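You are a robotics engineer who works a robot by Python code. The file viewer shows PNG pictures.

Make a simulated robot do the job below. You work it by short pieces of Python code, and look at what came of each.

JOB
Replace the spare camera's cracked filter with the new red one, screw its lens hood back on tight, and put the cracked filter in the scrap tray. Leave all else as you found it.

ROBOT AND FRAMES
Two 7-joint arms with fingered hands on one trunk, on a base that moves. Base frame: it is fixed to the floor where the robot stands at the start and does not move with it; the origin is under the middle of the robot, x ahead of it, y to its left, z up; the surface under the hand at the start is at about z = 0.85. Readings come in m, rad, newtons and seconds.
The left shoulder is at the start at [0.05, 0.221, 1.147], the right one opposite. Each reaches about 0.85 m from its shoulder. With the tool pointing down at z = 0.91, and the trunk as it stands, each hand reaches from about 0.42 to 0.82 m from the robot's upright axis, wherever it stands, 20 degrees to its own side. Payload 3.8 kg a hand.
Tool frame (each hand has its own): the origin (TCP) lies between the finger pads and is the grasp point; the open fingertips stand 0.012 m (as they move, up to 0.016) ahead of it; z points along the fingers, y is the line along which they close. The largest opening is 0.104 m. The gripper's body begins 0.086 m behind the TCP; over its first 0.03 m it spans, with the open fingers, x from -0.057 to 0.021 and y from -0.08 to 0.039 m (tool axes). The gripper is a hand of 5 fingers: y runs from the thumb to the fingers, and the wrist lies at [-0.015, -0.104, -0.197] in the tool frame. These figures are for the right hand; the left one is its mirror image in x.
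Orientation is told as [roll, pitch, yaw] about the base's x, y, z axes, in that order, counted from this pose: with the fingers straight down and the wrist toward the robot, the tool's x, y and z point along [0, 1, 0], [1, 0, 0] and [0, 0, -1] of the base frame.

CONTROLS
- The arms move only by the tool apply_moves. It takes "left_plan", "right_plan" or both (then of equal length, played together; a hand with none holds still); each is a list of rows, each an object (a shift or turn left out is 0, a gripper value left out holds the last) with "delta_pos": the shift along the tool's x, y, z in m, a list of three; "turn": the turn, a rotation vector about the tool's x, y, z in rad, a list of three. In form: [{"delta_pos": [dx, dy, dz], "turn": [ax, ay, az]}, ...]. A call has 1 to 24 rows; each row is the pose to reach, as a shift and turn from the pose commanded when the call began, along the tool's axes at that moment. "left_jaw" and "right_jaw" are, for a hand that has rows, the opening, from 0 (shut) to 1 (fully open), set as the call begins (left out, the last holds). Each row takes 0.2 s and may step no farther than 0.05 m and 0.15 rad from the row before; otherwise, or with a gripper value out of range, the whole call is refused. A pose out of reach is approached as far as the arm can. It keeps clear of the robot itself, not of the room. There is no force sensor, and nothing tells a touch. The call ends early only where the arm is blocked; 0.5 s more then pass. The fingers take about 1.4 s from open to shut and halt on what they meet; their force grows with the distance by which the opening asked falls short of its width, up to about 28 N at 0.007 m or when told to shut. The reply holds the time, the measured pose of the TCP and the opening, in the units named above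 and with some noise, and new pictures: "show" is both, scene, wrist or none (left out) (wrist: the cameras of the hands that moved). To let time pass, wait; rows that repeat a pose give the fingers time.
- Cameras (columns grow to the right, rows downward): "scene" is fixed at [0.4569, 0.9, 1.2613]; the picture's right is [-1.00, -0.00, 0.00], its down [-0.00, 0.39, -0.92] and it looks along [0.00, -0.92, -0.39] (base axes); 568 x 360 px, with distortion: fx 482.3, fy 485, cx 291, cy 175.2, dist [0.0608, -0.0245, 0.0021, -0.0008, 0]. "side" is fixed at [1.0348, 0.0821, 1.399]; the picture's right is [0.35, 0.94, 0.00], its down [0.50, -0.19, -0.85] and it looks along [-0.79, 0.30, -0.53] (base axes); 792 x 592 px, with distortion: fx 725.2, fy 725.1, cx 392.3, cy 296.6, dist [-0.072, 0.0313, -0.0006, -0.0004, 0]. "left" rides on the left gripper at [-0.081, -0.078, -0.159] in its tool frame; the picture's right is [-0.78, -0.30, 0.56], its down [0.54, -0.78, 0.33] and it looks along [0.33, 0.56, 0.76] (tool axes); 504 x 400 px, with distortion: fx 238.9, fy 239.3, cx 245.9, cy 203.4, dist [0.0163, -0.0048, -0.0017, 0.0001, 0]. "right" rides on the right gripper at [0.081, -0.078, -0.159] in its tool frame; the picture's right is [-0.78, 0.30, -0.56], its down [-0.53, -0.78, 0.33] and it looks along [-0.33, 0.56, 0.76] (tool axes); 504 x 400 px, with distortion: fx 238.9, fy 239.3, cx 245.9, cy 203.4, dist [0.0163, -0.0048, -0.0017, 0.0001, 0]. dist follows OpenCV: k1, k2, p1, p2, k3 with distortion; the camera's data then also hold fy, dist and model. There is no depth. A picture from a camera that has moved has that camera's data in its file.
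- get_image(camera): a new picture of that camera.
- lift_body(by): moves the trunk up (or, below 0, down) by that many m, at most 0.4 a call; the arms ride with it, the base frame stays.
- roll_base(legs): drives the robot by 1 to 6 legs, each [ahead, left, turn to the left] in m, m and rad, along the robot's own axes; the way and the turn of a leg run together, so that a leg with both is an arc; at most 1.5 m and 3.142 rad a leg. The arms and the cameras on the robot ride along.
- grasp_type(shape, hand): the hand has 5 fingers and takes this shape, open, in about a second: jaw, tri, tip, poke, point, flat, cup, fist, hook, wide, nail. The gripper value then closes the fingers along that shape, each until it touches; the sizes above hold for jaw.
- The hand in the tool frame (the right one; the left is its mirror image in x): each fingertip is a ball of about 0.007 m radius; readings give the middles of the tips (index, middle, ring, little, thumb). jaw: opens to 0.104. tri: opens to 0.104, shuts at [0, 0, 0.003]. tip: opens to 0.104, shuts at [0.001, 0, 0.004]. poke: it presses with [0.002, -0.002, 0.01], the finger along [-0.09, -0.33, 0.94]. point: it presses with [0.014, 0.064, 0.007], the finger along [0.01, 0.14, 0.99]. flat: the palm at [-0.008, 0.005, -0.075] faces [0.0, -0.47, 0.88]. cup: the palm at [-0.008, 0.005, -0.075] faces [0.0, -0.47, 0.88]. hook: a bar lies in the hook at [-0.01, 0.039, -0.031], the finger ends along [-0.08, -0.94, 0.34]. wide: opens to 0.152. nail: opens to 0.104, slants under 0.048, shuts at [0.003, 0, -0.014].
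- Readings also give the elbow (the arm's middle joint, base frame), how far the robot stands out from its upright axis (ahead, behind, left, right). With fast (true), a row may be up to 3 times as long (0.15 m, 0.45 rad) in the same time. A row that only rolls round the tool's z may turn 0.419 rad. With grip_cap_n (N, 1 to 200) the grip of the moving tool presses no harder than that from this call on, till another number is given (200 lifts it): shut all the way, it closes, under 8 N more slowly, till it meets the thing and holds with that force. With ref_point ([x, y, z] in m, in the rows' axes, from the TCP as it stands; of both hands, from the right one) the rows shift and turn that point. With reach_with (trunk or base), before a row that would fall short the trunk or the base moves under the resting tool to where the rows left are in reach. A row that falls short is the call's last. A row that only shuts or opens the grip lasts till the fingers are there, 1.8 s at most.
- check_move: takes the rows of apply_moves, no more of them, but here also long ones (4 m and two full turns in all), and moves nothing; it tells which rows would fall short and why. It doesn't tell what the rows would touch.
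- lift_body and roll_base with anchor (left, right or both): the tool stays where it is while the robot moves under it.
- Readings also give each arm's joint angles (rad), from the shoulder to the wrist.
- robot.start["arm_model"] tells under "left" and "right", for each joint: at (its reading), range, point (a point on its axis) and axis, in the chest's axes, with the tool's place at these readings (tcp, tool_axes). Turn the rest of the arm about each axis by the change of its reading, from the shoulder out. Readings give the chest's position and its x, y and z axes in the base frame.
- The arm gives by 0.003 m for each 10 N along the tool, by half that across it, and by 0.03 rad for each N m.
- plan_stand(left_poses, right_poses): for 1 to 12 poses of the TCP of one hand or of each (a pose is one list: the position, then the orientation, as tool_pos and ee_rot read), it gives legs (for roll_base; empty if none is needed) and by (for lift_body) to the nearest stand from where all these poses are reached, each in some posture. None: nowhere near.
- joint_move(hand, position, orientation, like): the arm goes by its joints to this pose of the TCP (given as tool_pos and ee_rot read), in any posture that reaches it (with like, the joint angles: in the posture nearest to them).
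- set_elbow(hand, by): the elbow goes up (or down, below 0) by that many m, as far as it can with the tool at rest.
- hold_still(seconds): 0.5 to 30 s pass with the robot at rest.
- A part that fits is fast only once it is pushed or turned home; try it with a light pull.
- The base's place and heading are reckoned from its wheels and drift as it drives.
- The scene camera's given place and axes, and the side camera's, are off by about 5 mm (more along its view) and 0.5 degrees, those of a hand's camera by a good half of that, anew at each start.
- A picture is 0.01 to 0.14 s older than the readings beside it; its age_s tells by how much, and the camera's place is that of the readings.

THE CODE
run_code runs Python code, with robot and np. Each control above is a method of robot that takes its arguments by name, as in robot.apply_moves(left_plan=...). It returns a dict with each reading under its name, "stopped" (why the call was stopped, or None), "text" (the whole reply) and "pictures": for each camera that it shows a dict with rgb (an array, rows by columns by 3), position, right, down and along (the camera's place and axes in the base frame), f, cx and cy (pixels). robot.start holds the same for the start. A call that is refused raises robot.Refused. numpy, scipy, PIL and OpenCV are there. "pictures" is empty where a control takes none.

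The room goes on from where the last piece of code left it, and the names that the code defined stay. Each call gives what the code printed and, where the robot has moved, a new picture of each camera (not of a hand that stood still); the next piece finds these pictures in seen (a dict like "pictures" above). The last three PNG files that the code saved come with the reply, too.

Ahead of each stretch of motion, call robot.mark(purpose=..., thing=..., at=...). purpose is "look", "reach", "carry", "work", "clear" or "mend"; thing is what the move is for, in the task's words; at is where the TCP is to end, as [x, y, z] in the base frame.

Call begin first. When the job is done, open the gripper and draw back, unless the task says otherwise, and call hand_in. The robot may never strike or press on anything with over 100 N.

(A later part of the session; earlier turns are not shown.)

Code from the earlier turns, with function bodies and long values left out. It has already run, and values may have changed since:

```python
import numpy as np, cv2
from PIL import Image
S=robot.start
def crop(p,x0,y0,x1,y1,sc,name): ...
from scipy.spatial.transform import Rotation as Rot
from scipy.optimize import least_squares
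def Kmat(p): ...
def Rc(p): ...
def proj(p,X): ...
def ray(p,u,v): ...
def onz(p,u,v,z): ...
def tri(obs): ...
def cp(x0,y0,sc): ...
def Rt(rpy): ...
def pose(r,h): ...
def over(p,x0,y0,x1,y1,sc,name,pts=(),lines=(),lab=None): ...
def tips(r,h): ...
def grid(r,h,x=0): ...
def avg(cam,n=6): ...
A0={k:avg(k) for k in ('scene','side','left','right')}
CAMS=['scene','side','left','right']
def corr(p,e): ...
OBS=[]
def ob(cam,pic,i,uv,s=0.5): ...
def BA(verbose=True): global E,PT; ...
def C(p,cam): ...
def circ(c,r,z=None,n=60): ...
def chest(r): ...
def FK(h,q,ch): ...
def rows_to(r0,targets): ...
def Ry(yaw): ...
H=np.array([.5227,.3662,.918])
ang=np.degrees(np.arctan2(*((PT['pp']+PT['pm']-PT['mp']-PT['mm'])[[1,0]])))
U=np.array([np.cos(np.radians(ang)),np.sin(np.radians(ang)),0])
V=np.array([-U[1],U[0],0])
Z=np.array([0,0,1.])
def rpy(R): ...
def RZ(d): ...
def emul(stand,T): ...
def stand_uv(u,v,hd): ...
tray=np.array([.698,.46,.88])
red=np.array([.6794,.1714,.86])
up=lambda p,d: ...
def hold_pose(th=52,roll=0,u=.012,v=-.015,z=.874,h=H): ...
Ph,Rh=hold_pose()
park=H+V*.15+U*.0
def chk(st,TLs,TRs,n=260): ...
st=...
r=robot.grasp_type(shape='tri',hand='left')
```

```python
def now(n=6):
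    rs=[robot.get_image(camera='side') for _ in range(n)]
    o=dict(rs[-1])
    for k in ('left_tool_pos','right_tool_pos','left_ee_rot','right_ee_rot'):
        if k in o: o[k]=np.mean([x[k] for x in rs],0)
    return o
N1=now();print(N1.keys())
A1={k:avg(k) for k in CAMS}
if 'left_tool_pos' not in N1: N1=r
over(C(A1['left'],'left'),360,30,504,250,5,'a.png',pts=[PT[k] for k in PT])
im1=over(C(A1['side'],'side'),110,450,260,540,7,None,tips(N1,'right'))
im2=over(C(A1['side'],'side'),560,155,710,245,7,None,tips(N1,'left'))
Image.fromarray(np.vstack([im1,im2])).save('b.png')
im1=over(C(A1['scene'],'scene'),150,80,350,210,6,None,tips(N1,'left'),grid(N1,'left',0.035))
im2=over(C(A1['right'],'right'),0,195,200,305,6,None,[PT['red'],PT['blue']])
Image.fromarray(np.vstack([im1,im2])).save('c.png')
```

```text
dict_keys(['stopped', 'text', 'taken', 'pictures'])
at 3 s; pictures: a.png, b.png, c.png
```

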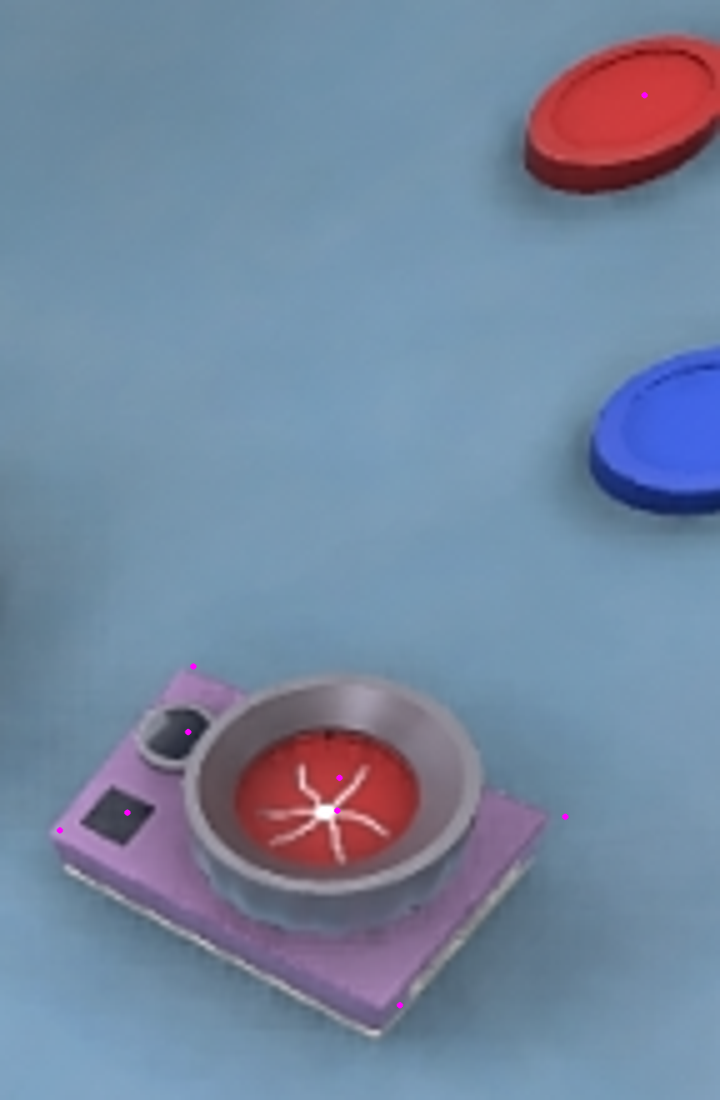

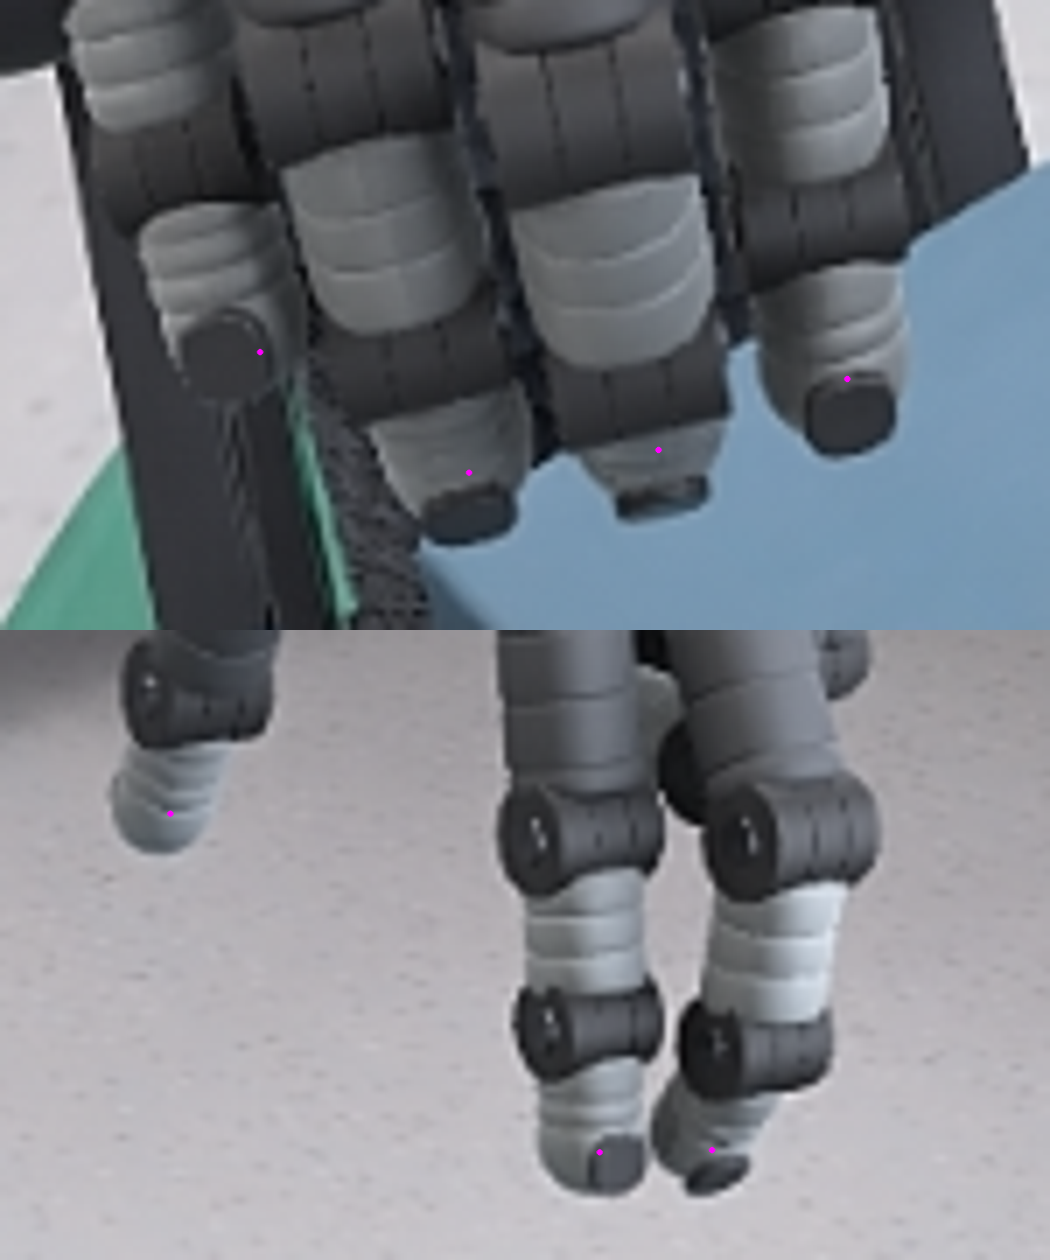

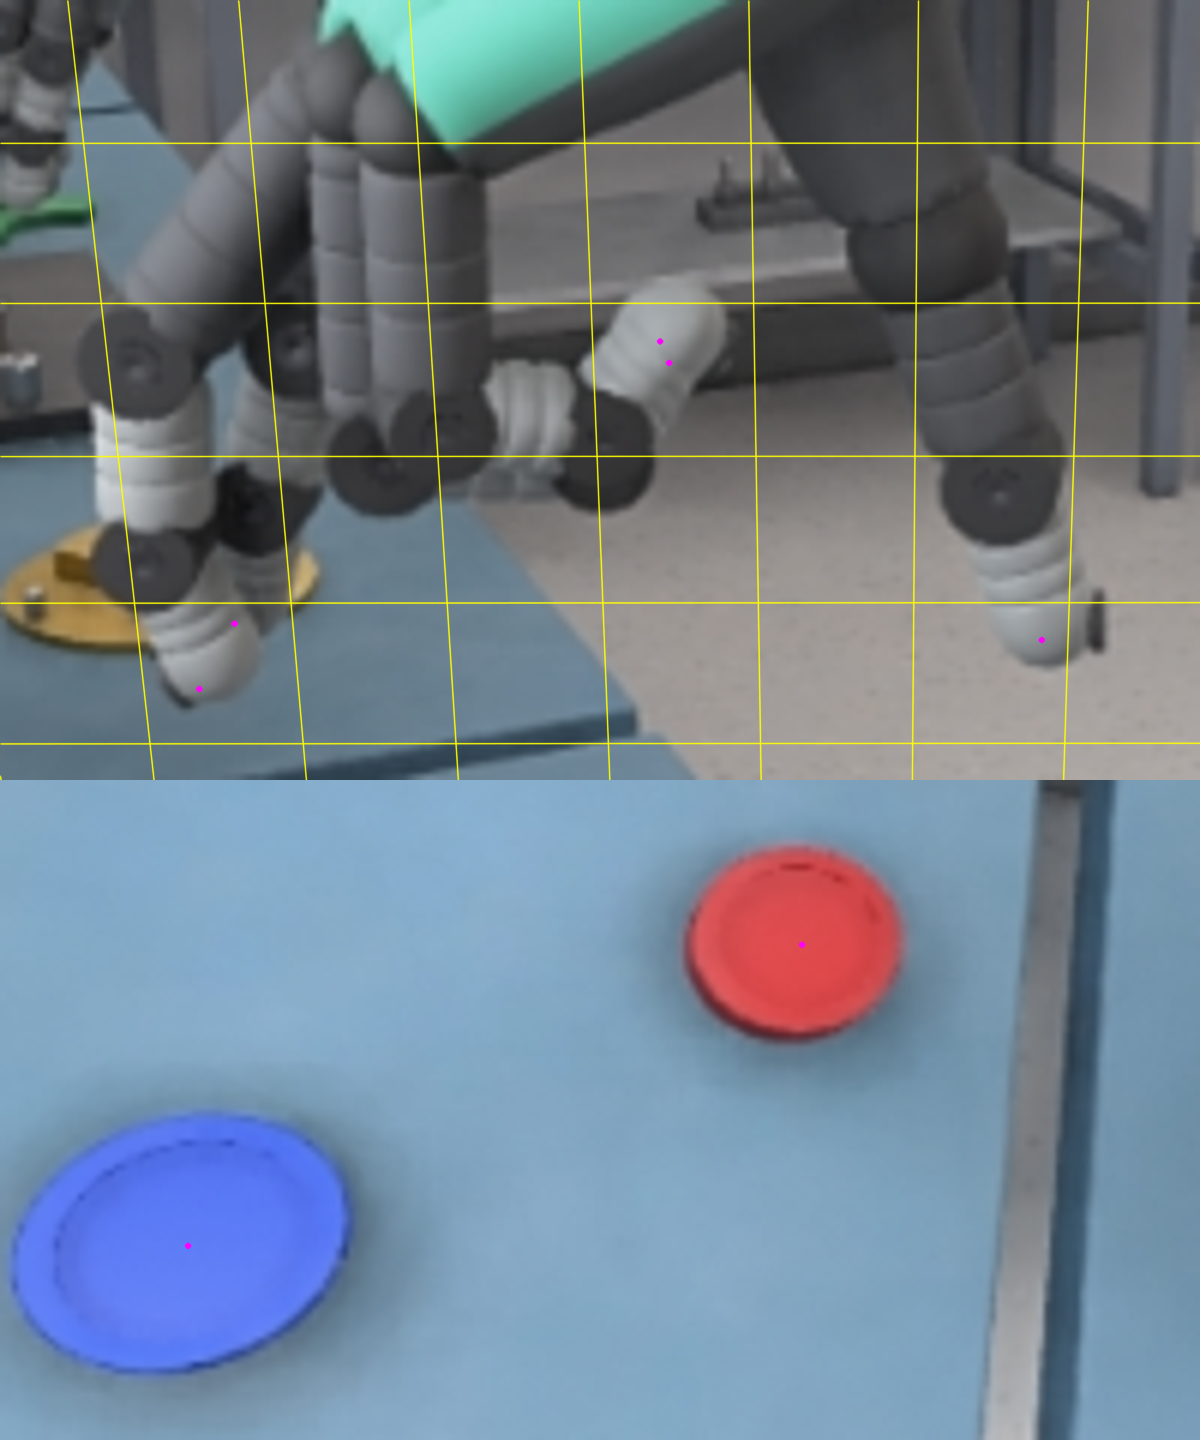

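```python
print([robot.get_image(camera='left')['pictures']['left']['position'] for _ in range(4)])
def mount(h):
    p,R=pose(S,h);q=S['pictures'][h];return R.T@(q['position']-p),R.T@Rc(q).T
MT={h:mount(h) for h in('left','right')};print(MT)
def tool_from_pic(q,h):
    t,M=MT[h];R=Rc(q).T@M.T;u_,_,vt=np.linalg.svd(R);R=u_@vt;return q['position']-R@t,R
for h in('left','right'):
    p,R=tool_from_pic(A1[h],h);print(h,p.round(4),rpy(R).round(4),r[h+'_tool_pos'],r[h+'_ee_rot'],FK(h,r[h+'_joint angles'],chest(r))[0].round(4))
    p,R=tool_from_pic(A0[h],h);print(h,p.round(4),rpy(R).round(4),S[h+'_tool_pos'],S[h+'_ee_rot'])
```

```text
[array([0.4147, 0.4461, 1.2591]), array([0.4147, 0.4461, 1.2591]), array([0.4147, 0.4461, 1.2591]), array([0.4147, 0.4461, 1.2591])]
{'left': (array([-0.08142156, -0.07832162, -0.1598784 ]), array([[-0.77690431,  0.53447693,  0.33294413],
       [-0.2966326 , -0.77699882,  0.55527134],
       [ 0.55540365,  0.33252317,  0.76215565]])), 'right': (array([ 0.08155946, -0.0767    , -0.15941852]), array([[-0.77624361, -0.53403143, -0.33516203],
       [ 0.2959    , -0.7779    ,  0.5543    ],
       [-0.55677652,  0.33116613,  0.76186522]]))}
left [0.4931 0.5279 1.0995] [ 0.0015 -0.0016  0.0015] [0.4925, 0.5282, 1.1] [0.0, -0.001, 0.001] [0.4915 0.5293 1.1012]
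left [0.3834 0.4573 1.101 ] [-0.    -0.001  0.001] [0.3834, 0.4573, 1.101] [0.0, -0.001, 0.001]
right [0.6429 0.0925 1.0478] [ 0.0017 -0.0006  0.0034] [0.644, 0.0922, 1.0481] [0.001, 0.0, 0.0] [0.6427 0.0931 1.0494]
right [0.5326 0.0212 1.0484] [0.001 0.    0.   ] [0.5326, 0.0212, 1.0484] [0.001, 0.0, 0.0]
at 3 s; pictures: none, as the robot has not moved
```

```python
OBS=[o for j,o in enumerate(OBS) if j!=8]
OBS=[(cam,pic,i,uv,s,0) for cam,pic,i,uv,s in OBS]
def ob(cam,pic,i,uv,s=0.5,ep=1): OBS.append((cam,pic,i,np.array(uv,float),s,ep))
f=cp(360,30,5)
for n,q in dict(crack=(325,812),pp=(53,836),pm=(183,668),mm=(549,818),mp=(381,1008),btn=(177,733),win=(117,817),red=(637,98)).items(): ob('left',A1['left'],n,f(*q),.5 if n!='red' else .8)
ob('left',A1['left'],'hood',f(334,780),.9)
f=cp(0,195,6);ob('right',A1['right'],'red',f(796,939-780));ob('right',A1['right'],'blue',f(187,1240-780),.8)
pl=np.array([.4928,.5285,1.0995]);pr=np.array([.6438,.0926,1.0479])
TL1=pl+np.array(r['left_fingertips'])@Ry(0).T;TR1=pr+np.array(r['right_fingertips'])@Ry(0).T
f=cp(560,155,7);ob('side',A1['side'],TL1[4],f(160,806-630),1.);ob('side',A1['side'],TL1[0],f(589,1145-630),1.);ob('side',A1['side'],TL1[1],f(700,1135-630),1.2)
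f=cp(110,450,7);ob('side',A1['side'],TR1[0],f(833,362),1.5);ob('side',A1['side'],TR1[2],f(456,455),2)
f=cp(150,80,6);ob('scene',A1['scene'],TL1[4],f(1044,617),1.2);ob('scene',A1['scene'],TL1[1],f(210,652),1.5)
def BA(verbose=True):
    global E,PT,DR,PE
    ids=sorted({o[2] for o in OBS if isinstance(o[2],str)})
    hp=[];[hp.append(o[1]) for o in OBS if o[0] in('left','right') and isinstance(o[2],str) and not any(o[1] is x for x in hp)]
    n0=27+6*len(hp)
    x0=np.concatenate([np.zeros(n0)]+[PT[i] if i in PT else tri([(o[1],*o[3]) for o in OBS if isinstance(o[2],str) and o[2]==i])[0] for i in ids])
    sig=np.concatenate([[.004,.004,.008,.007,.007,.007]]*2+[[.0025,.0025,.004,.004,.004,.004]]*2+[[.004,.004,.006]]+[[.0007]*3+[.0015]*3]*len(hp))
    def mv(X,d): return RZ(np.degrees(d[2]))@X+[d[0],d[1],0]
    def res(x):
        r=[x[:n0]/sig];d=x[24:27];cache={}
        for cam,pic,i,uv,s,ep in OBS:
            k=CAMS.index(cam);isp=isinstance(i,str)
            key=(id(pic),isp)
            if key not in cache:
                q=corr(pic,x[6*k:6*k+6])
                if k>=2 and isp:
                    j=[n for n,z in enumerate(hp) if z is pic][0];q=corr(q,x[27+6*j:33+6*j])
                if k<2 or ep==0:
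                    M=RZ(np.degrees(d[2]));q=dict(q,position=mv(q['position'],d),right=M@q['right'],down=M@q['down'],along=M@q['along'])
                cache[key]=q
            X=x[n0+3*ids.index(i):][:3] if isp else (mv(i,d) if ep==0 else i)
            r.append((proj(cache[key],X)[0]-uv)/s)
        return np.concatenate(r)
    so=least_squares(res,x0,x_scale=0.005,loss='soft_l1',f_scale=2)
    sdv=np.sqrt(np.diag(np.linalg.inv(so.jac.T@so.jac)))
    E={k:so.x[6*j:6*j+6] for j,k in enumerate(CAMS)};DR=so.x[24:27];PT={i:so.x[n0+3*j:n0+3+3*j] for j,i in enumerate(ids)}
    if verbose:
        print('rms',np.sqrt(np.mean(so.fun[n0:]**2)),'max',np.abs(so.fun[n0:]).max(),'drift',DR.round(4))
        for k in E: print(k,E[k].round(4))
        for j,i in enumerate(ids): print(i,PT[i].round(4),sdv[n0+3*j:n0+3+3*j].round(4))
def C(p,cam):
    q=corr(p,E[cam])
    if cam in('scene','side'):
        M=RZ(np.degrees(DR[2]));q=dict(q,position=M@q['position']+[DR[0],DR[1],0],right=M@q['right'],down=M@q['down'],along=M@q['along'])
    return q
BA()
```

```text
rms 0.47792854164581366 max 1.5554597065038631 drift [ 0.0013  0.0017 -0.0005]
scene [-0.0019  0.0007 -0.0077  0.0075 -0.0037 -0.0028]
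side [ 0.0006  0.0016 -0.0016  0.005  -0.0001 -0.002 ]
left [ 0.0007  0.0018  0.002  -0.0051  0.0024  0.0032]
right [-0.0028  0.0025  0.     -0.002   0.0003  0.0022]
blue [0.5816 0.2282 0.8613] [0.0009 0.0007 0.001 ]
btn [0.5687 0.3768 0.8898] [0.0008 0.0007 0.0008]
crack [0.5211 0.3696 0.9163] [0.0007 0.0007 0.0007]
hood [0.5233 0.3676 0.9295] [0.0008 0.0007 0.0007]
mm [0.5043 0.3278 0.8835] [0.0008 0.0007 0.0009]
mp [0.4817 0.3823 0.8839] [0.0008 0.0009 0.0011]
pm [0.5876 0.3633 0.8843] [0.0008 0.0007 0.0008]
pp [0.5638 0.4182 0.8844] [0.0008 0.0007 0.0008]
red [0.6798 0.1728 0.8619] [0.001  0.0009 0.0014]
win [0.5579 0.4016 0.8859] [0.0008 0.0007 0.0008]
at 3 s; pictures: none, as the robot has not moved
```

```python
H=np.array([.5233,.3678,.918]);ZT=.851
def hand_model(w,h):
    s=w/2+.007;k=(s-.059)
    ch=[([(.009,s,.0025),(.010,s-.004,-.010),(.011,.046+.6*k,-.034),(.013,.031,-.078)],[.007,.008,.009,.010]),
        ([(-.009,s,.0045),(-.011,s+.007,-.010),(-.012,.066+.6*k,-.038),(-.008,.033,-.08)],[.007,.008,.009,.010]),
        ([(0,-s,.0012),(.003,-.052+.8*k,-.016),(.006,-.042+.45*k,-.049),(.004,-.026,-.09)],[.0075,.009,.011,.017]),
        ([(-.028,.03,-.075),(-.028,.028,-.035),(-.026,0,-.034),(-.025,-.009,-.049)],[.01,.008,.008,.007]),
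        ([(-.046,.021,-.07),(-.042,.019,-.040),(-.04,-.001,-.04),(-.037,-.008,-.056)],[.01,.008,.007,.007]),
        ([(.009,.028,-.083),(.002,-.05,-.122)],[.013,.015]),([(-.016,.028,-.083),(-.016,-.05,-.122)],[.013,.015]),([(-.045,.018,-.078),(-.034,-.05,-.122)],[.013,.015]),
        ([(-.015,-.062,-.140),(-.015,-.104,-.197)],[.036,.045]),([(.015,-.075,-.155),(.07,-.084,-.168)],[.008,.01]),([(.086,-.086,-.170),(.086,-.0861,-.170)],[.024,.024])]
    P_,r_,id_=[],[],[]
    for n,(c_,rr) in enumerate(ch):
        c_=np.array(c_)
        for j in range(len(c_)-1):
            for t in np.linspace(0,1,7): P_.append(c_[j]*(1-t)+c_[j+1]*t);r_.append(rr[j]*(1-t)+rr[j+1]*t);id_.append(n)
    P_=np.array(P_)
    if h=='left': P_[:,0]*=-1
    return P_,np.array(r_),np.array(id_)
NM='index middle thumb ring little palm palm palm flange bracket cam'.split()
def place(ps,w,h):
    P_,r_,i=hand_model(w,h);return ps[0]+P_@ps[1].T,r_,i
def clear(a_,b_):
    D=np.linalg.norm(a_[0][:,None]-b_[0][None],axis=2)-a_[1][:,None]-b_[1][None]
    i,j=np.unravel_index(D.argmin(),D.shape);return round(D[i,j],4),NM[a_[2][i]],NM[b_[2][j]]
for th,roll,v,z in[(50,0,-.015,.872),(55,0,-.015,.874),(55,5,-.017,.874),(60,4,-.017,.875)]:
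    ps=hold_pose(th,roll,.012,v,z,H);Rm=place(ps,.09,'right');low=Rm[0][:,2]-Rm[1]
    print(th,roll,v,z,'table',(low.min()-ZT).round(4),NM[Rm[2][low.argmin()]],'tips',[np.round([(q-H)@U,(q-H)@V,q[2]],3).tolist() for q in Rm[0][[0,21,42]]])
    for w in(.056,.074): print('  ',w,[(y,)+clear(place((H,Ry(ang+y)),w,'left'),Rm) for y in range(-180,21,20)])
    print('   red',[(y,)+clear(place((red,Ry(ang+y)),.07,'left'),Rm) for y in (-60,-80,-100,-120,-140)])
```

```text
50 0 -0.015 0.872 table 0.0042 middle tips [[0.064, -0.007, 0.877], [0.064, -0.017, 0.862], [-0.04, -0.014, 0.871]]
   0.056 [(-180, np.float64(0.016), 'middle', 'thumb'), (-160, np.float64(0.0082), 'middle', 'thumb'), (-140, np.float64(0.0044), 'middle', 'thumb'), (-120, np.float64(0.0051), 'middle', 'thumb'), (-100, np.float64(0.0072), 'index', 'thumb'), (-80, np.float64(0.0134), 'middle', 'palm'), (-60, np.float64(0.0109), 'middle', 'index'), (-40, np.float64(0.014), 'middle', 'index'), (-20, np.float64(0.0142), 'index', 'index'), (0, np.float64(-0.0053), 'cam', 'cam'), (20, np.float64(0.0029), 'cam', 'cam')]
   0.074 [(-180, np.float64(0.0155), 'middle', 'thumb'), (-160, np.float64(0.0045), 'middle', 'thumb'), (-140, np.float64(-0.0027), 'middle', 'thumb'), (-120, np.float64(-0.0033), 'middle', 'thumb'), (-100, np.float64(-0.0004), 'index', 'thumb'), (-80, np.float64(0.007), 'middle', 'palm'), (-60, np.float64(0.0032), 'middle', 'index'), (-40, np.float64(0.0061), 'middle', 'index'), (-20, np.float64(0.0064), 'index', 'index'), (0, np.float64(-0.0053), 'cam', 'cam'), (20, np.float64(0.0029), 'cam', 'cam')]
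   red [(-60, np.float64(-0.0009), 'cam', 'flange'), (-80, np.float64(0.0028), 'cam', 'flange'), (-100, np.float64(0.0265), 'cam', 'flange'), (-120, np.float64(0.0556), 'cam', 'flange'), (-140, np.float64(0.0772), 'cam', 'palm')]
55 0 -0.015 0.874 table 0.0035 little tips [[0.064, -0.008, 0.88], [0.064, -0.016, 0.864], [-0.04, -0.014, 0.873]]
   0.056 [(-180, np.float64(0.0171), 'middle', 'thumb'), (-160, np.float64(0.0101), 'middle', 'thumb'), (-140, np.float64(0.0072), 'middle', 'thumb'), (-120, np.float64(0.0087), 'middle', 'thumb'), (-100, np.float64(0.0095), 'index', 'thumb'), (-80, np.float64(0.016), 'index', 'thumb'), (-60, np.float64(0.0136), 'middle', 'index'), (-40, np.float64(0.0154), 'middle', 'index'), (-20, np.float64(0.0157), 'index', 'index'), (0, np.float64(0.0032), 'cam', 'cam'), (20, np.float64(0.0035), 'cam', 'cam')]
   0.074 [(-180, np.float64(0.0162), 'middle', 'thumb'), (-160, np.float64(0.0062), 'middle', 'thumb'), (-140, np.float64(-0.0002), 'middle', 'thumb'), (-120, np.float64(0.0008), 'middle', 'thumb'), (-100, np.float64(0.0022), 'index', 'thumb'), (-80, np.float64(0.0115), 'index', 'thumb'), (-60, np.float64(0.0061), 'middle', 'index'), (-40, np.float64(0.0076), 'middle', 'index'), (-20, np.float64(0.0081), 'index', 'index'), (0, np.float64(0.0032), 'cam', 'cam'), (20, np.float64(0.0035), 'cam', 'cam')]
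   red [(-60, np.float64(0.0037), 'cam', 'flange'), (-80, np.float64(0.0116), 'cam', 'flange'), (-100, np.float64(0.0318), 'cam', 'cam'), (-120, np.float64(0.0621), 'cam', 'cam'), (-140, np.float64(0.0785), 'cam', 'palm')]
55 5 -0.017 0.874 table 0.0052 little tips [[0.063, -0.01, 0.884], [0.065, -0.018, 0.869], [-0.04, -0.016, 0.869]]
   0.056 [(-180, np.float64(0.0219), 'middle', 'thumb'), (-160, np.float64(0.0148), 'middle', 'thumb'), (-140, np.float64(0.0119), 'middle', 'thumb'), (-120, np.float64(0.0135), 'middle', 'thumb'), (-100, np.float64(0.014), 'index', 'thumb'), (-80, np.float64(0.015), 'middle', 'index'), (-60, np.float64(0.0112), 'middle', 'index'), (-40, np.float64(0.0134), 'middle', 'index'), (-20, np.float64(0.0135), 'index', 'index'), (0, np.float64(0.0101), 'cam', 'cam'), (20, np.float64(0.0176), 'cam', 'cam')]
   0.074 [(-180, np.float64(0.0189), 'thumb', 'index'), (-160, np.float64(0.0109), 'middle', 'thumb'), (-140, np.float64(0.0047), 'middle', 'thumb'), (-120, np.float64(0.0056), 'middle', 'thumb'), (-100, np.float64(0.0067), 'index', 'thumb'), (-80, np.float64(0.0092), 'middle', 'index'), (-60, np.float64(0.0036), 'middle', 'index'), (-40, np.float64(0.0056), 'middle', 'index'), (-20, np.float64(0.0059), 'index', 'index'), (0, np.float64(0.0101), 'cam', 'cam'), (20, np.float64(0.0176), 'cam', 'cam')]
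   red [(-60, np.float64(0.015), 'cam', 'flange'), (-80, np.float64(0.0236), 'cam', 'flange'), (-100, np.float64(0.0431), 'cam', 'cam'), (-120, np.float64(0.0664), 'cam', 'palm'), (-140, np.float64(0.0775), 'cam', 'palm')]
60 4 -0.017 0.875 table 0.001 little tips [[0.063, -0.01, 0.885], [0.065, -0.018, 0.869], [-0.04, -0.016, 0.871]]
   0.056 [(-180, np.float64(0.0227), 'middle', 'thumb'), (-160, np.float64(0.0163), 'middle', 'thumb'), (-140, np.float64(0.0139), 'middle', 'thumb'), (-120, np.float64(0.0155), 'index', 'thumb'), (-100, np.float64(0.016), 'index', 'thumb'), (-80, np.float64(0.0186), 'middle', 'index'), (-60, np.float64(0.0146), 'middle', 'index'), (-40, np.float64(0.0157), 'middle', 'index'), (-20, np.float64(0.0159), 'index', 'index'), (0, np.float64(0.019), 'index', 'index'), (20, np.float64(0.0215), 'cam', 'cam')]
   0.074 [(-180, np.float64(0.0201), 'thumb', 'index'), (-160, np.float64(0.0124), 'middle', 'thumb'), (-140, np.float64(0.0068), 'middle', 'thumb'), (-120, np.float64(0.0086), 'index', 'thumb'), (-100, np.float64(0.0091), 'index', 'thumb'), (-80, np.float64(0.013), 'middle', 'index'), (-60, np.float64(0.0074), 'middle', 'index'), (-40, np.float64(0.0079), 'middle', 'index'), (-20, np.float64(0.0084), 'index', 'index'), (0, np.float64(0.0142), 'index', 'index'), (20, np.float64(0.0198), 'thumb', 'thumb')]
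   red [(-60, np.float64(0.0217), 'cam', 'flange'), (-80, np.float64(0.0239), 'cam', 'cam'), (-100, np.float64(0.0351), 'cam', 'cam'), (-120, np.float64(0.0699), 'cam', 'palm'), (-140, np.float64(0.08), 'cam', 'palm')]
at 3 s; pictures: none, as the robot has not moved
```

```python
BC=np.mean([PT[k] for k in('pp','pm','mm','mp')],0);BC[2]=(.884+ZT)/2
def boxd(m):
    q=np.abs((m[0]-BC)@np.c_[U,V,Z])-[.044,.029,.0155];d=np.linalg.norm(np.maximum(q,0),axis=1)+np.minimum(q.max(1),0)-.001-m[1]
    return [round(float(d[m[2]==k].min()),4) for k in range(5)]
for th,roll,v,z,u in[(52,4,-.017,.869,.012),(52,2,-.021,.870,.011),(52,0,-.021,.872,.011),(54,0,-.022,.872,.011),(54,1,-.022,.871,.0105)]:
    ps=hold_pose(th,roll,u,v,z,H);Rm=place(ps,.09,'right');low=Rm[0][:,2]-Rm[1]
    print(th,roll,v,z,'table',(low.min()-ZT).round(4),'open box',boxd(place(ps,.103,'right')),'tips',[np.round([(q-H)@U,(q-H)@V,q[2]],3).tolist() for q in Rm[0][[0,21,42]]])
    print('   ',[float(clear(place((H,Ry(ang+y)),.07,'left'),Rm)[0]) for y in range(-180,1,20)])
from scipy.interpolate import CubicSpline,PchipInterpolator
from scipy.spatial.transform import Slerp
cmd={'left':(pl.copy(),Ry(0)),'right':(pr.copy(),Ry(0))}
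def ease(n,a=.25):
    t=(np.arange(n)+.5)/n;v=np.minimum(1,np.minimum(t,1-t)/a*.75+.25) if a>0 else np.ones(n);return np.cumsum(v)/v.sum()
def bez(P_,s):
    P_=[np.array(p,float) for p in P_]
    while len(P_)>1: P_=[P_[i]*(1-s)+P_[i+1]*s for i in range(len(P_)-1)]
    return P_[0]
def curve(P_,n,a=.25):
    ss=np.linspace(0,1,200);Q=np.array([bez(P_,s) for s in ss]);L=np.r_[0,np.cumsum(np.linalg.norm(np.diff(Q,axis=0),axis=1))]+ss*1e-9
    return [bez(P_,np.interp(e*L[-1],L,ss)) for e in ease(n,a)]
def slerp(Ra,Rb,es): return [Ra@Rot.from_rotvec(Rot.from_matrix(Ra.T@Rb).as_rotvec()*e).as_matrix() for e in es]
def steps(h,T):
    T=[cmd[h]]+list(T);return round(max(np.linalg.norm(T[i+1][0]-T[i][0]) for i in range(len(T)-1)),3),round(max(Rot.from_matrix(T[i][1].T@T[i+1][1]).magnitude() for i in range(len(T)-1)),3)
def test(left=None,right=None):
    kw={h+'_plan':rows_to(cmd[h],T) for h,T in(('left',left),('right',right)) if T is not None}
    print([steps(h,T) for h,T in(('left',left),('right',right)) if T is not None],robot.check_move(**kw)['text'].split('\nleft fingertips')[0].split('\nright fingertips')[0])
def go(left=None,right=None,**kw):
    global last
    for h,T in(('left',left),('right',right)):
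        if T is not None: kw[h+'_plan']=rows_to(cmd[h],T)
    last=robot.apply_moves(**kw)
    for h,T in(('left',left),('right',right)):
        if T is not None: cmd[h]=(np.array(T[-1][0],float),T[-1][1])
        p,R=pose(last,h)
        print(h,'pos',p.round(4),'err mm',((p-cmd[h][0])*1e3).round(1),'rot err',Rot.from_matrix(R@cmd[h][1].T).as_rotvec().round(3),'w',last[h+'_grip_width'])
    print('t',last['t'],'stopped',last['stopped'])
    if last['stopped']: print(last['text'])
    return last
Ph,Rh=hold_pose(54,1,.0105,-.022,.871,H)
preR=Ph-Rh[:,2]*.045
n=20
TRr=list(zip(curve([pr,pr*.5+preR*.5+Z*.02,preR-Rh[:,2]*.06,preR],n),slerp(Ry(0),Rh,ease(n))))
Y0=-172
preL=up(H,.05)
TLl=list(zip(curve([pl,up(H,.14)+V*.03,preL],n),[Ry((ang+Y0)*e) for e in ease(n,.12)]))
test(TLl,TRr)
print([float(clear(place(a_,.1,'left'),place(b_,.1,'right'))[0]) for a_,b_ in zip(TLl,TRr)])
```

```text
52 4 -0.017 0.869 table 0.0029 open box [0.0007, 0.0069, -0.0019, 0.0221, 0.0364] tips [[0.063, -0.009, 0.878], [0.065, -0.019, 0.863], [-0.04, -0.016, 0.865]]
    [0.0224, 0.0123, 0.0059, 0.0061, 0.0074, 0.0106, 0.0063, 0.0089, 0.0091, 0.0063]
52 2 -0.021 0.87 table 0.0032 open box [-0.0001, 0.0057, 0.0004, 0.0261, 0.0404] tips [[0.063, -0.013, 0.877], [0.063, -0.023, 0.862], [-0.041, -0.02, 0.867]]
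    [0.0234, 0.0136, 0.0076, 0.0079, 0.0092, 0.0132, 0.0092, 0.0119, 0.0119, 0.0035]
52 0 -0.021 0.872 table 0.0041 open box [0.0005, 0.0053, 0.0001, 0.0261, 0.0404] tips [[0.063, -0.013, 0.878], [0.063, -0.023, 0.862], [-0.041, -0.02, 0.871]]
    [0.0207, 0.0109, 0.0053, 0.0056, 0.0076, 0.0144, 0.0097, 0.0121, 0.0122, -0.0003]
54 0 -0.022 0.872 table 0.0025 open box [0.0004, 0.0053, 0.0006, 0.0271, 0.0412] tips [[0.063, -0.015, 0.878], [0.063, -0.024, 0.862], [-0.041, -0.021, 0.871]]
    [0.0222, 0.0128, 0.0075, 0.0082, 0.0095, 0.0163, 0.0118, 0.0137, 0.0139, 0.005]
54 1 -0.022 0.871 table 0.0019 open box [-0.0003, 0.005, 0.0012, 0.0271, 0.0412] tips [[0.062, -0.015, 0.878], [0.063, -0.024, 0.862], [-0.041, -0.021, 0.869]]
    [0.0236, 0.0142, 0.0087, 0.0096, 0.0109, 0.0154, 0.0113, 0.0133, 0.0135, 0.0067]
[(np.float64(0.013), 0.142), (np.float64(0.018), 0.063)] every row is in reach
[0.2613, 0.2652, 0.2717, 0.2619, 0.2458, 0.2297, 0.2146, 0.1983, 0.1809, 0.1648, 0.15, 0.1298, 0.1122, 0.097, 0.0834, 0.0734, 0.0675, 0.0647, 0.0628, 0.0612]
at 3 s; pictures: scene, side
```

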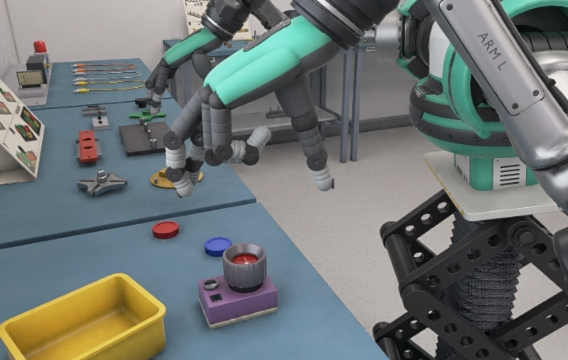

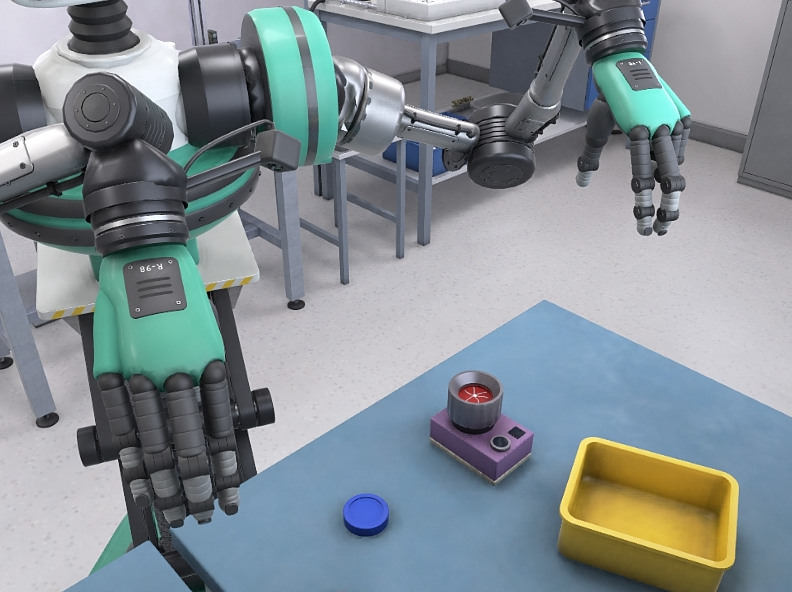

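```python
Ph,Rh=hold_pose(53,1,.011,-.022,.8715,H)
preR=Ph-Rh[:,2]*.04
TRr=list(zip(curve([pr,pr*.5+preR*.5+Z*.02,preR-Rh[:,2]*.06,preR],n),slerp(Ry(0),Rh,ease(n))))
robot.mark(purpose="reach",thing="spare camera's body and lens hood",at=preR.round(3).tolist())
robot.grasp_type(shape='tri',hand='right')
go(TLl,TRr,left_jaw=0.72,right_jaw=1.0)
print(last['text'])
A2={k:avg(k,4) for k in CAMS}
pts=[PT[k] for k in PT]
over(C(A2['right'],'right'),130,80,380,330,4,'a.png',pts=pts+list(tips(last,'right')),lines=[circ(PT['hood'],.028)])
over(C(A2['left'],'left'),150,100,400,350,4,'b.png',pts=pts+list(tips(last,'left')),lines=[circ(PT['hood'],.028)])
over(C(A2['side'],'side'),330,290,580,520,4,'c.png',pts=list(tips(last,'left'))+list(tips(last,'right')))
```

```text
left pos [0.522  0.3681 0.9702] err mm [-1.3  0.3  2.2] rot err [0.002 0.005 0.   ] w 0.076
right pos [0.5528 0.3223 0.8973] err mm [-1.7 -0.2  1.7] rot err [0.001 0.004 0.   ] w 0.102
t 8.2 stopped None
t: 8.2
left_tool_pos: [0.522, 0.3681, 0.9702]
left_ee_rot: [-0.004, -0.003, -2.593]
left_grip_width: 0.076
left_shape: tri
left_fingertips: [[-0.0088, 0.0439, 0.0041], [0.0092, 0.0433, 0.0045], [0.0251, -0.0076, -0.0556], [0.0371, -0.0087, -0.0624], [0.0, -0.0466, 0.0025]]
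left_joint angles: [1.463, 1.079, -1.196, 1.602, 2.07, -2.016, -1.913]
left_elbow: [0.3207, 0.5311, 1.116]
right_tool_pos: [0.5528, 0.3223, 0.8973]
right_ee_rot: [0.928, -0.014, 0.409]
right_grip_width: 0.102
right_shape: tri
right_fingertips: [[0.0092, 0.058, 0.0031], [-0.0092, 0.0589, 0.0044], [-0.0255, -0.0074, -0.0545], [-0.0376, -0.0076, -0.062], [-0.0003, -0.06, 0.0024]]
right_joint angles: [1.042, 0.182, -1.257, 1.581, -2.271, 0.63, -1.967]
right_elbow: [0.3949, -0.1738, 0.9729]
left joints allow a turn about the tool's z of: [1.222, -4.712]
right joints allow a turn about the tool's z of: [1.92, -0.349]
trunk travel left (down, up): [-0.225, 0.231]
robot x, y, heading: [0.1104, 0.0716, -0.0]
stands out: [0.572, 0.381, 0.536, 0.353]
chest position: [0.1212, 0.0701, 1.1534]
chest axes: [[0.9901, 0.0008, -0.1402], [-0.0008, 1.0, 0.0], [0.1402, 0.0002, 0.9901]]
at 8 s; pictures: scene, right, left, side, a.png, b.png, c.png
```

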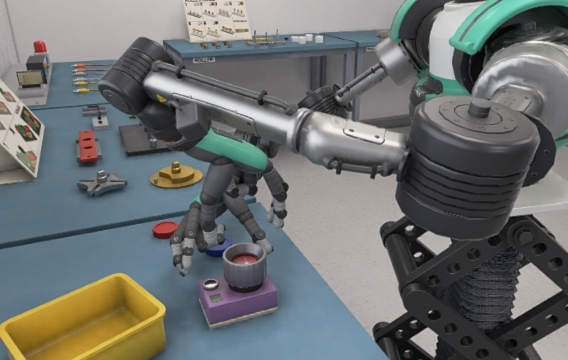

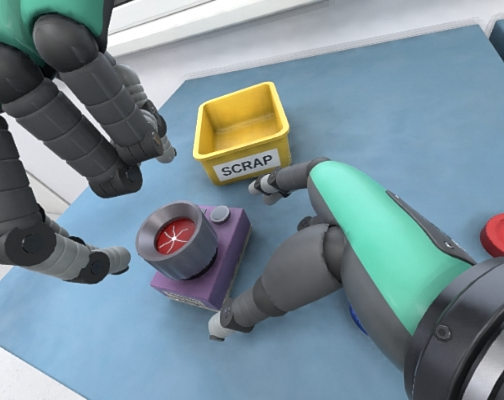

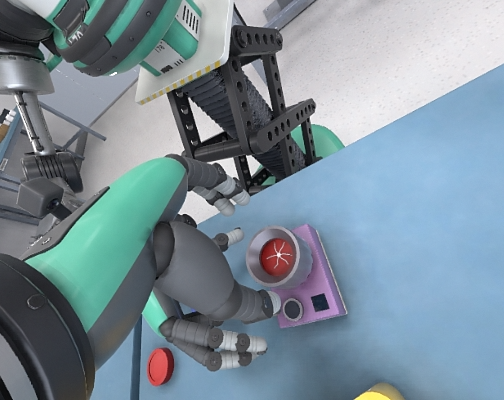

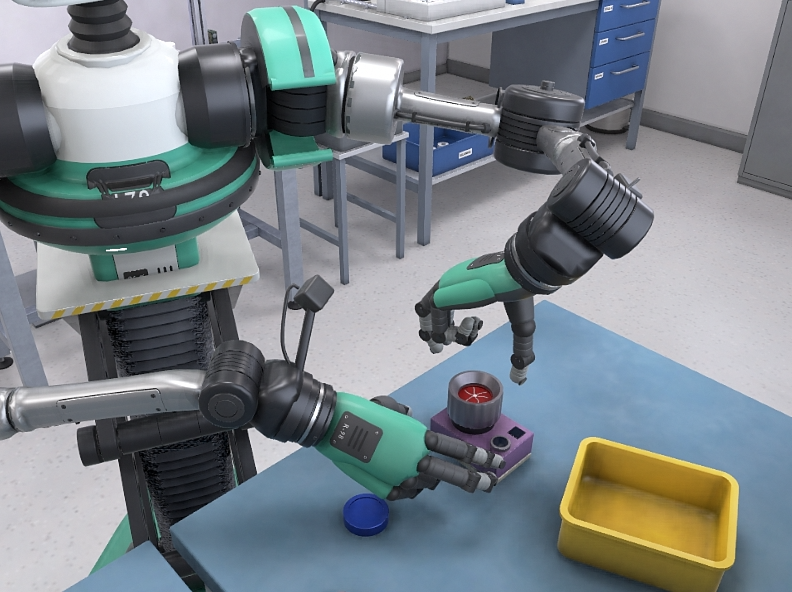

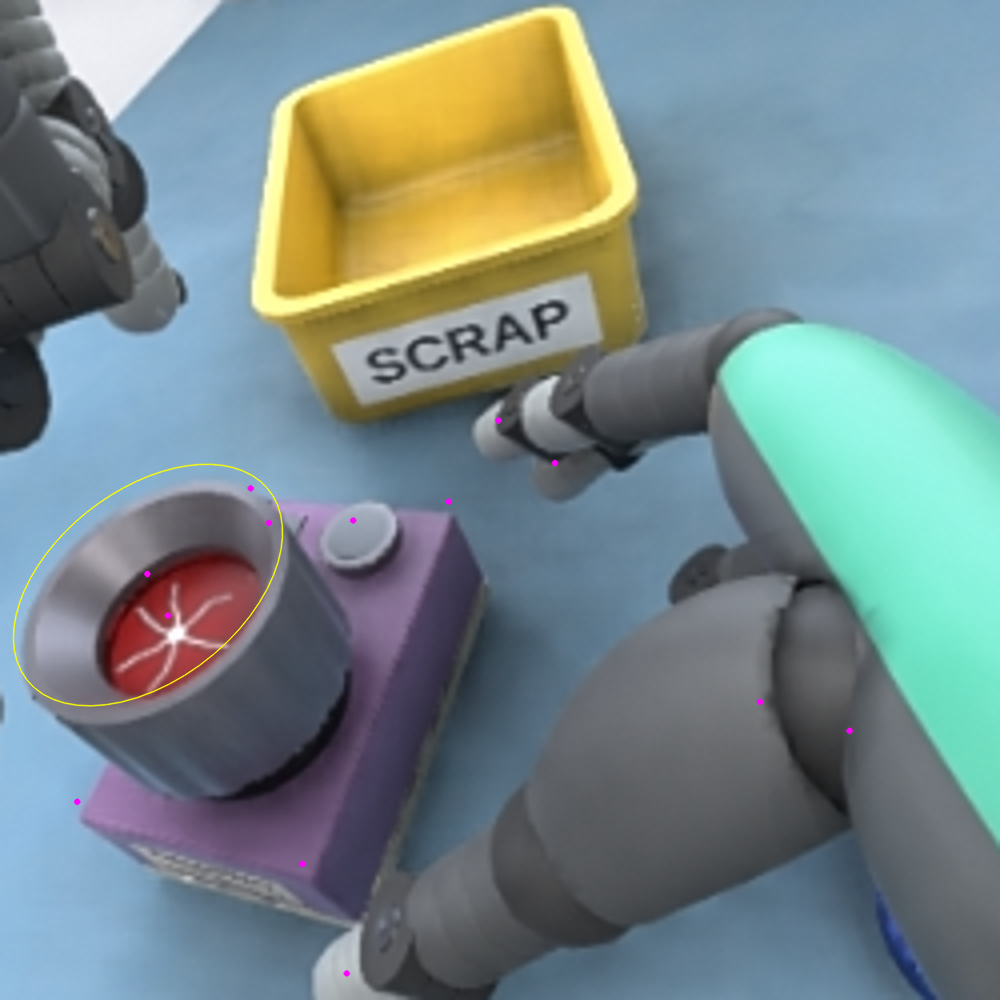

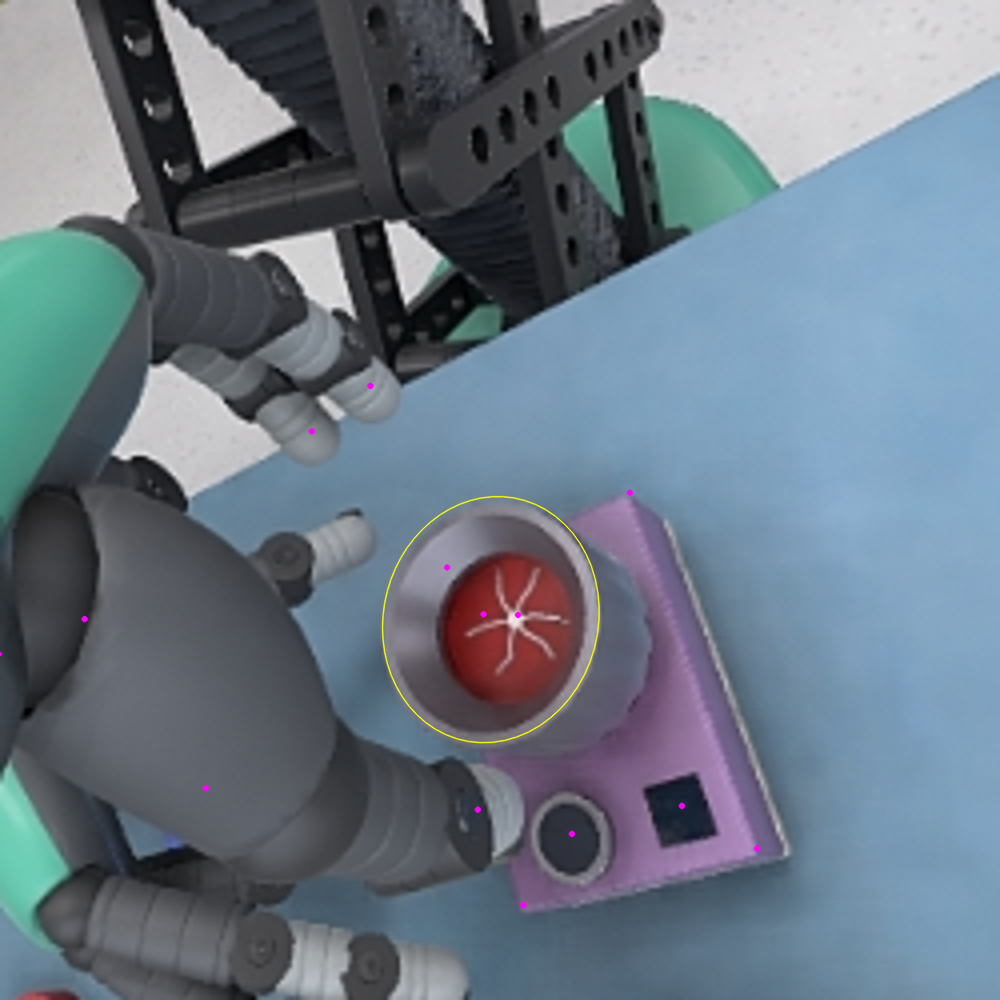

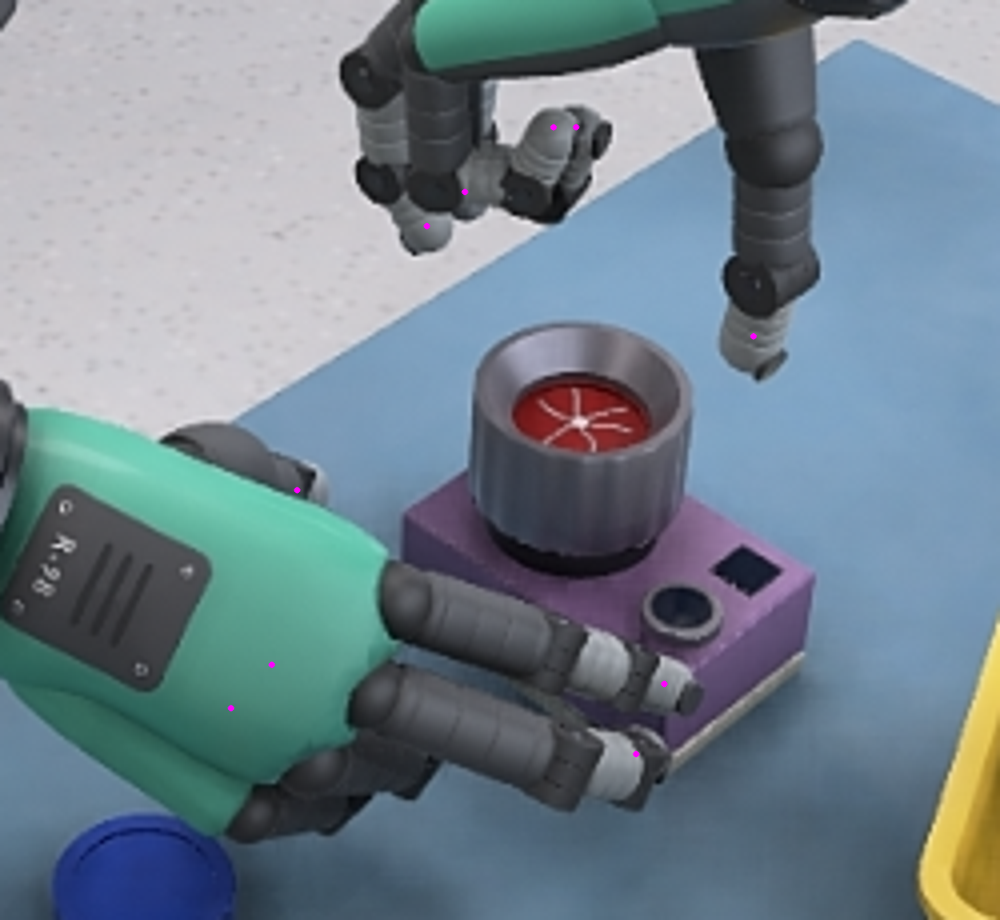

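```python
def nominal(h,p=np.zeros(3),R=np.eye(3),base=None):
    m=np.array([-1,1,1.]) if h=='left' else np.ones(3)
    t=np.array([.0813,-.0778,-.1594])*m
    d=np.array([-.5343,-.7774,.3318])*m;al=np.array([-.334,.5548,.762])*m
    al/=np.linalg.norm(al);d-=al*(al@d);d/=np.linalg.norm(d);rr=np.cross(d,al)
    return dict(base or A0[h],position=p+R@t,right=R@rr,down=R@d,along=R@al)
print(Rc(nominal('left')).round(3),Rc(nominal('right')).round(3))
NOM={h:nominal(h) for h in('left','right')}
# fingertips seen by own camera: put in tool frame
OBS=[o for o in OBS if not(o[0] in('left','right') and not isinstance(o[2],str))]
jawR=np.array([[0.006,0.059,0.003],[-0.011,0.059,0.004],[-0.028,0.06,0],[-0.043,0.057,-0.019],[0,-0.06,0.002]])
f=cp(170,150,4)
for i,q in [(4,(428,693)),(0,(264,153)),(1,(208,192)),(2,(147,219))]: ob('left',NOM['left'],np.array(S['left_fingertips'][i]),f(*q),1.)
f=cp(190,150,4)
for i,q in [(4,(117,697)),(0,(270,157)),(1,(325,197)),(2,(386,224))]: ob('right',NOM['right'],np.array(S['right_fingertips'][i]),f(*q),1.)
f=cp(150,100,4)
for i,q in [(0,(374,395)),(1,(310,436)),(4,(483,811))]: ob('left',NOM['left'],np.array(last['left_fingertips'][i]),f(*q),.8)
for n_,q in dict(crack=(515,620),mp=(630,496),pp=(759,852),pm=(523,910),btn=(571,839),win=(681,810),hood=(485,619)).items(): ob('left',A2['left'],n_,f(*q),.5)
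ob('left',A2['left'],'red',(158,366.5),1.0)
f=cp(130,80,4)
for i,q in [(0,(500,432)),(1,(560,474))]: ob('right',NOM['right'],np.array(last['right_fingertips'][i]),f(*q),.8)
for n_,q in dict(crack=(176,634),mp=(83,820),mm=(314,880),pm=(450,513),btn=(361,536),hood=(156,591)).items(): ob('right',A2['right'],n_,f(*q),.5 if n_!='hood' else 1.)
BA()
def rel(h,pic,ids,uvs):
    # true tool pose relative to the fitted scene, from one hand picture
    p0,R0_=cmd[h]
    def res(x):
        q=corr(nominal(h,p0+x[:3],Rot.from_rotvec(x[3:]).as_matrix()@R0_,pic),E[h])
        return np.r_[x[:3]/.003,x[3:]/.003,((proj(q,[PT[i] for i in ids])-uvs)/.5).ravel()]
    so=least_squares(res,np.zeros(6),x_scale=.003);return so.x
for h in('left','right'):
    oo=[o for o in OBS if o[1] is A2[h]];print(h,rel(h,A2[h],[o[2] for o in oo],np.array([o[3] for o in oo])).round(4),(tool_from_pic(A2[h],h)[0]-cmd[h][0]).round(4))
```

```text
[[-0.776 -0.296  0.556]
 [ 0.534 -0.777  0.332]
 [ 0.334  0.555  0.762]] [[-0.776  0.296 -0.556]
 [-0.534 -0.777  0.332]
 [-0.334  0.555  0.762]]
rms 0.5619638178517142 max 1.8524665591656486 drift [0.0019 0.0006 0.0007]
scene [-0.0017  0.0009 -0.009   0.0074 -0.0042 -0.0025]
side [ 0.0011 -0.0002 -0.0023  0.0022 -0.0006 -0.0026]
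left [ 0.0009  0.0023  0.0016 -0.0044  0.0016  0.0024]
right [-0.0032  0.0012 -0.0001 -0.0025  0.0023  0.0023]
blue [0.5825 0.228  0.8611] [0.0007 0.0006 0.0008]
btn [0.5693 0.3764 0.8892] [0.0005 0.0005 0.0007]
crack [0.5215 0.3692 0.9158] [0.0005 0.0005 0.0006]
hood [0.5238 0.3676 0.929 ] [0.0005 0.0005 0.0006]
mm [0.5051 0.3273 0.8828] [0.0006 0.0005 0.0008]
mp [0.4818 0.3821 0.8833] [0.0006 0.0005 0.0007]
pm [0.5881 0.3635 0.8843] [0.0005 0.0005 0.0007]
pp [0.5641 0.4183 0.8839] [0.0005 0.0005 0.0008]
red [0.681  0.1726 0.8616] [0.0009 0.0008 0.0011]
win [0.5583 0.4014 0.8855] [0.0006 0.0005 0.0007]
left [-0.001   0.     -0.      0.0007  0.0015 -0.002 ] [ 0.0001 -0.0001  0.0001]
right [-0.0005  0.0008  0.0013  0.0002  0.     -0.0009] [-0.0022 -0.0009 -0.0007]
at 8 s; pictures: none, as the robot has not moved
```

```python
H=np.array([.5238,.3676,.918])
Ph,Rh=hold_pose(53,1,.0112,-.0225,.8705,H)
robot.mark(purpose="reach",thing="spare camera's body",at=Ph.round(3).tolist())
go(right=[(p,Rh) for p in curve([cmd['right'][0],Ph],5)])
go(right=[(Ph,Rh)],right_jaw=0.0)
print(last['right_fingertips'])
A3={k:avg(k,4) for k in CAMS}
pts=[PT[k] for k in PT]
over(C(A3['right'],'right'),100,130,330,360,4,'a.png',pts=pts+list(tips(last,'right')),lines=[circ(PT['hood'],.028)])
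over(C(A3['left'],'left'),200,180,370,350,6,'b.png',pts=pts+list(tips(last,'right')),lines=[circ(PT['hood'],.028)])
over(C(A3['side'],'side'),380,350,560,520,6,'c.png',pts=pts,lines=[circ(PT['hood'],.028)])
```

```text
left pos [0.5222 0.3683 0.9701] err mm [-1.1  0.5  2.1] rot err [0.002 0.005 0.003] w 0.076
right pos [0.5434 0.3509 0.8714] err mm [ 0.4 -0.5  0.9] rot err [0.001 0.004 0.   ] w 0.102
t 9.6 stopped None
left pos [0.5222 0.368  0.9702] err mm [-1.1  0.2  2.2] rot err [0.002 0.005 0.003] w 0.076
right pos [0.5432 0.3505 0.8718] err mm [ 0.2 -0.9  1.3] rot err [0.002 0.003 0.   ] w 0.0901
t 10.7 stopped None
[[0.009, 0.0541, 0.0038], [-0.0092, 0.0514, 0.0041], [-0.0245, -0.0073, -0.0577], [-0.0363, -0.0082, -0.0645], [-0.0001, -0.0514, 0.0026]]
at 11 s; pictures: scene, right, side, a.png, b.png, c.png
```

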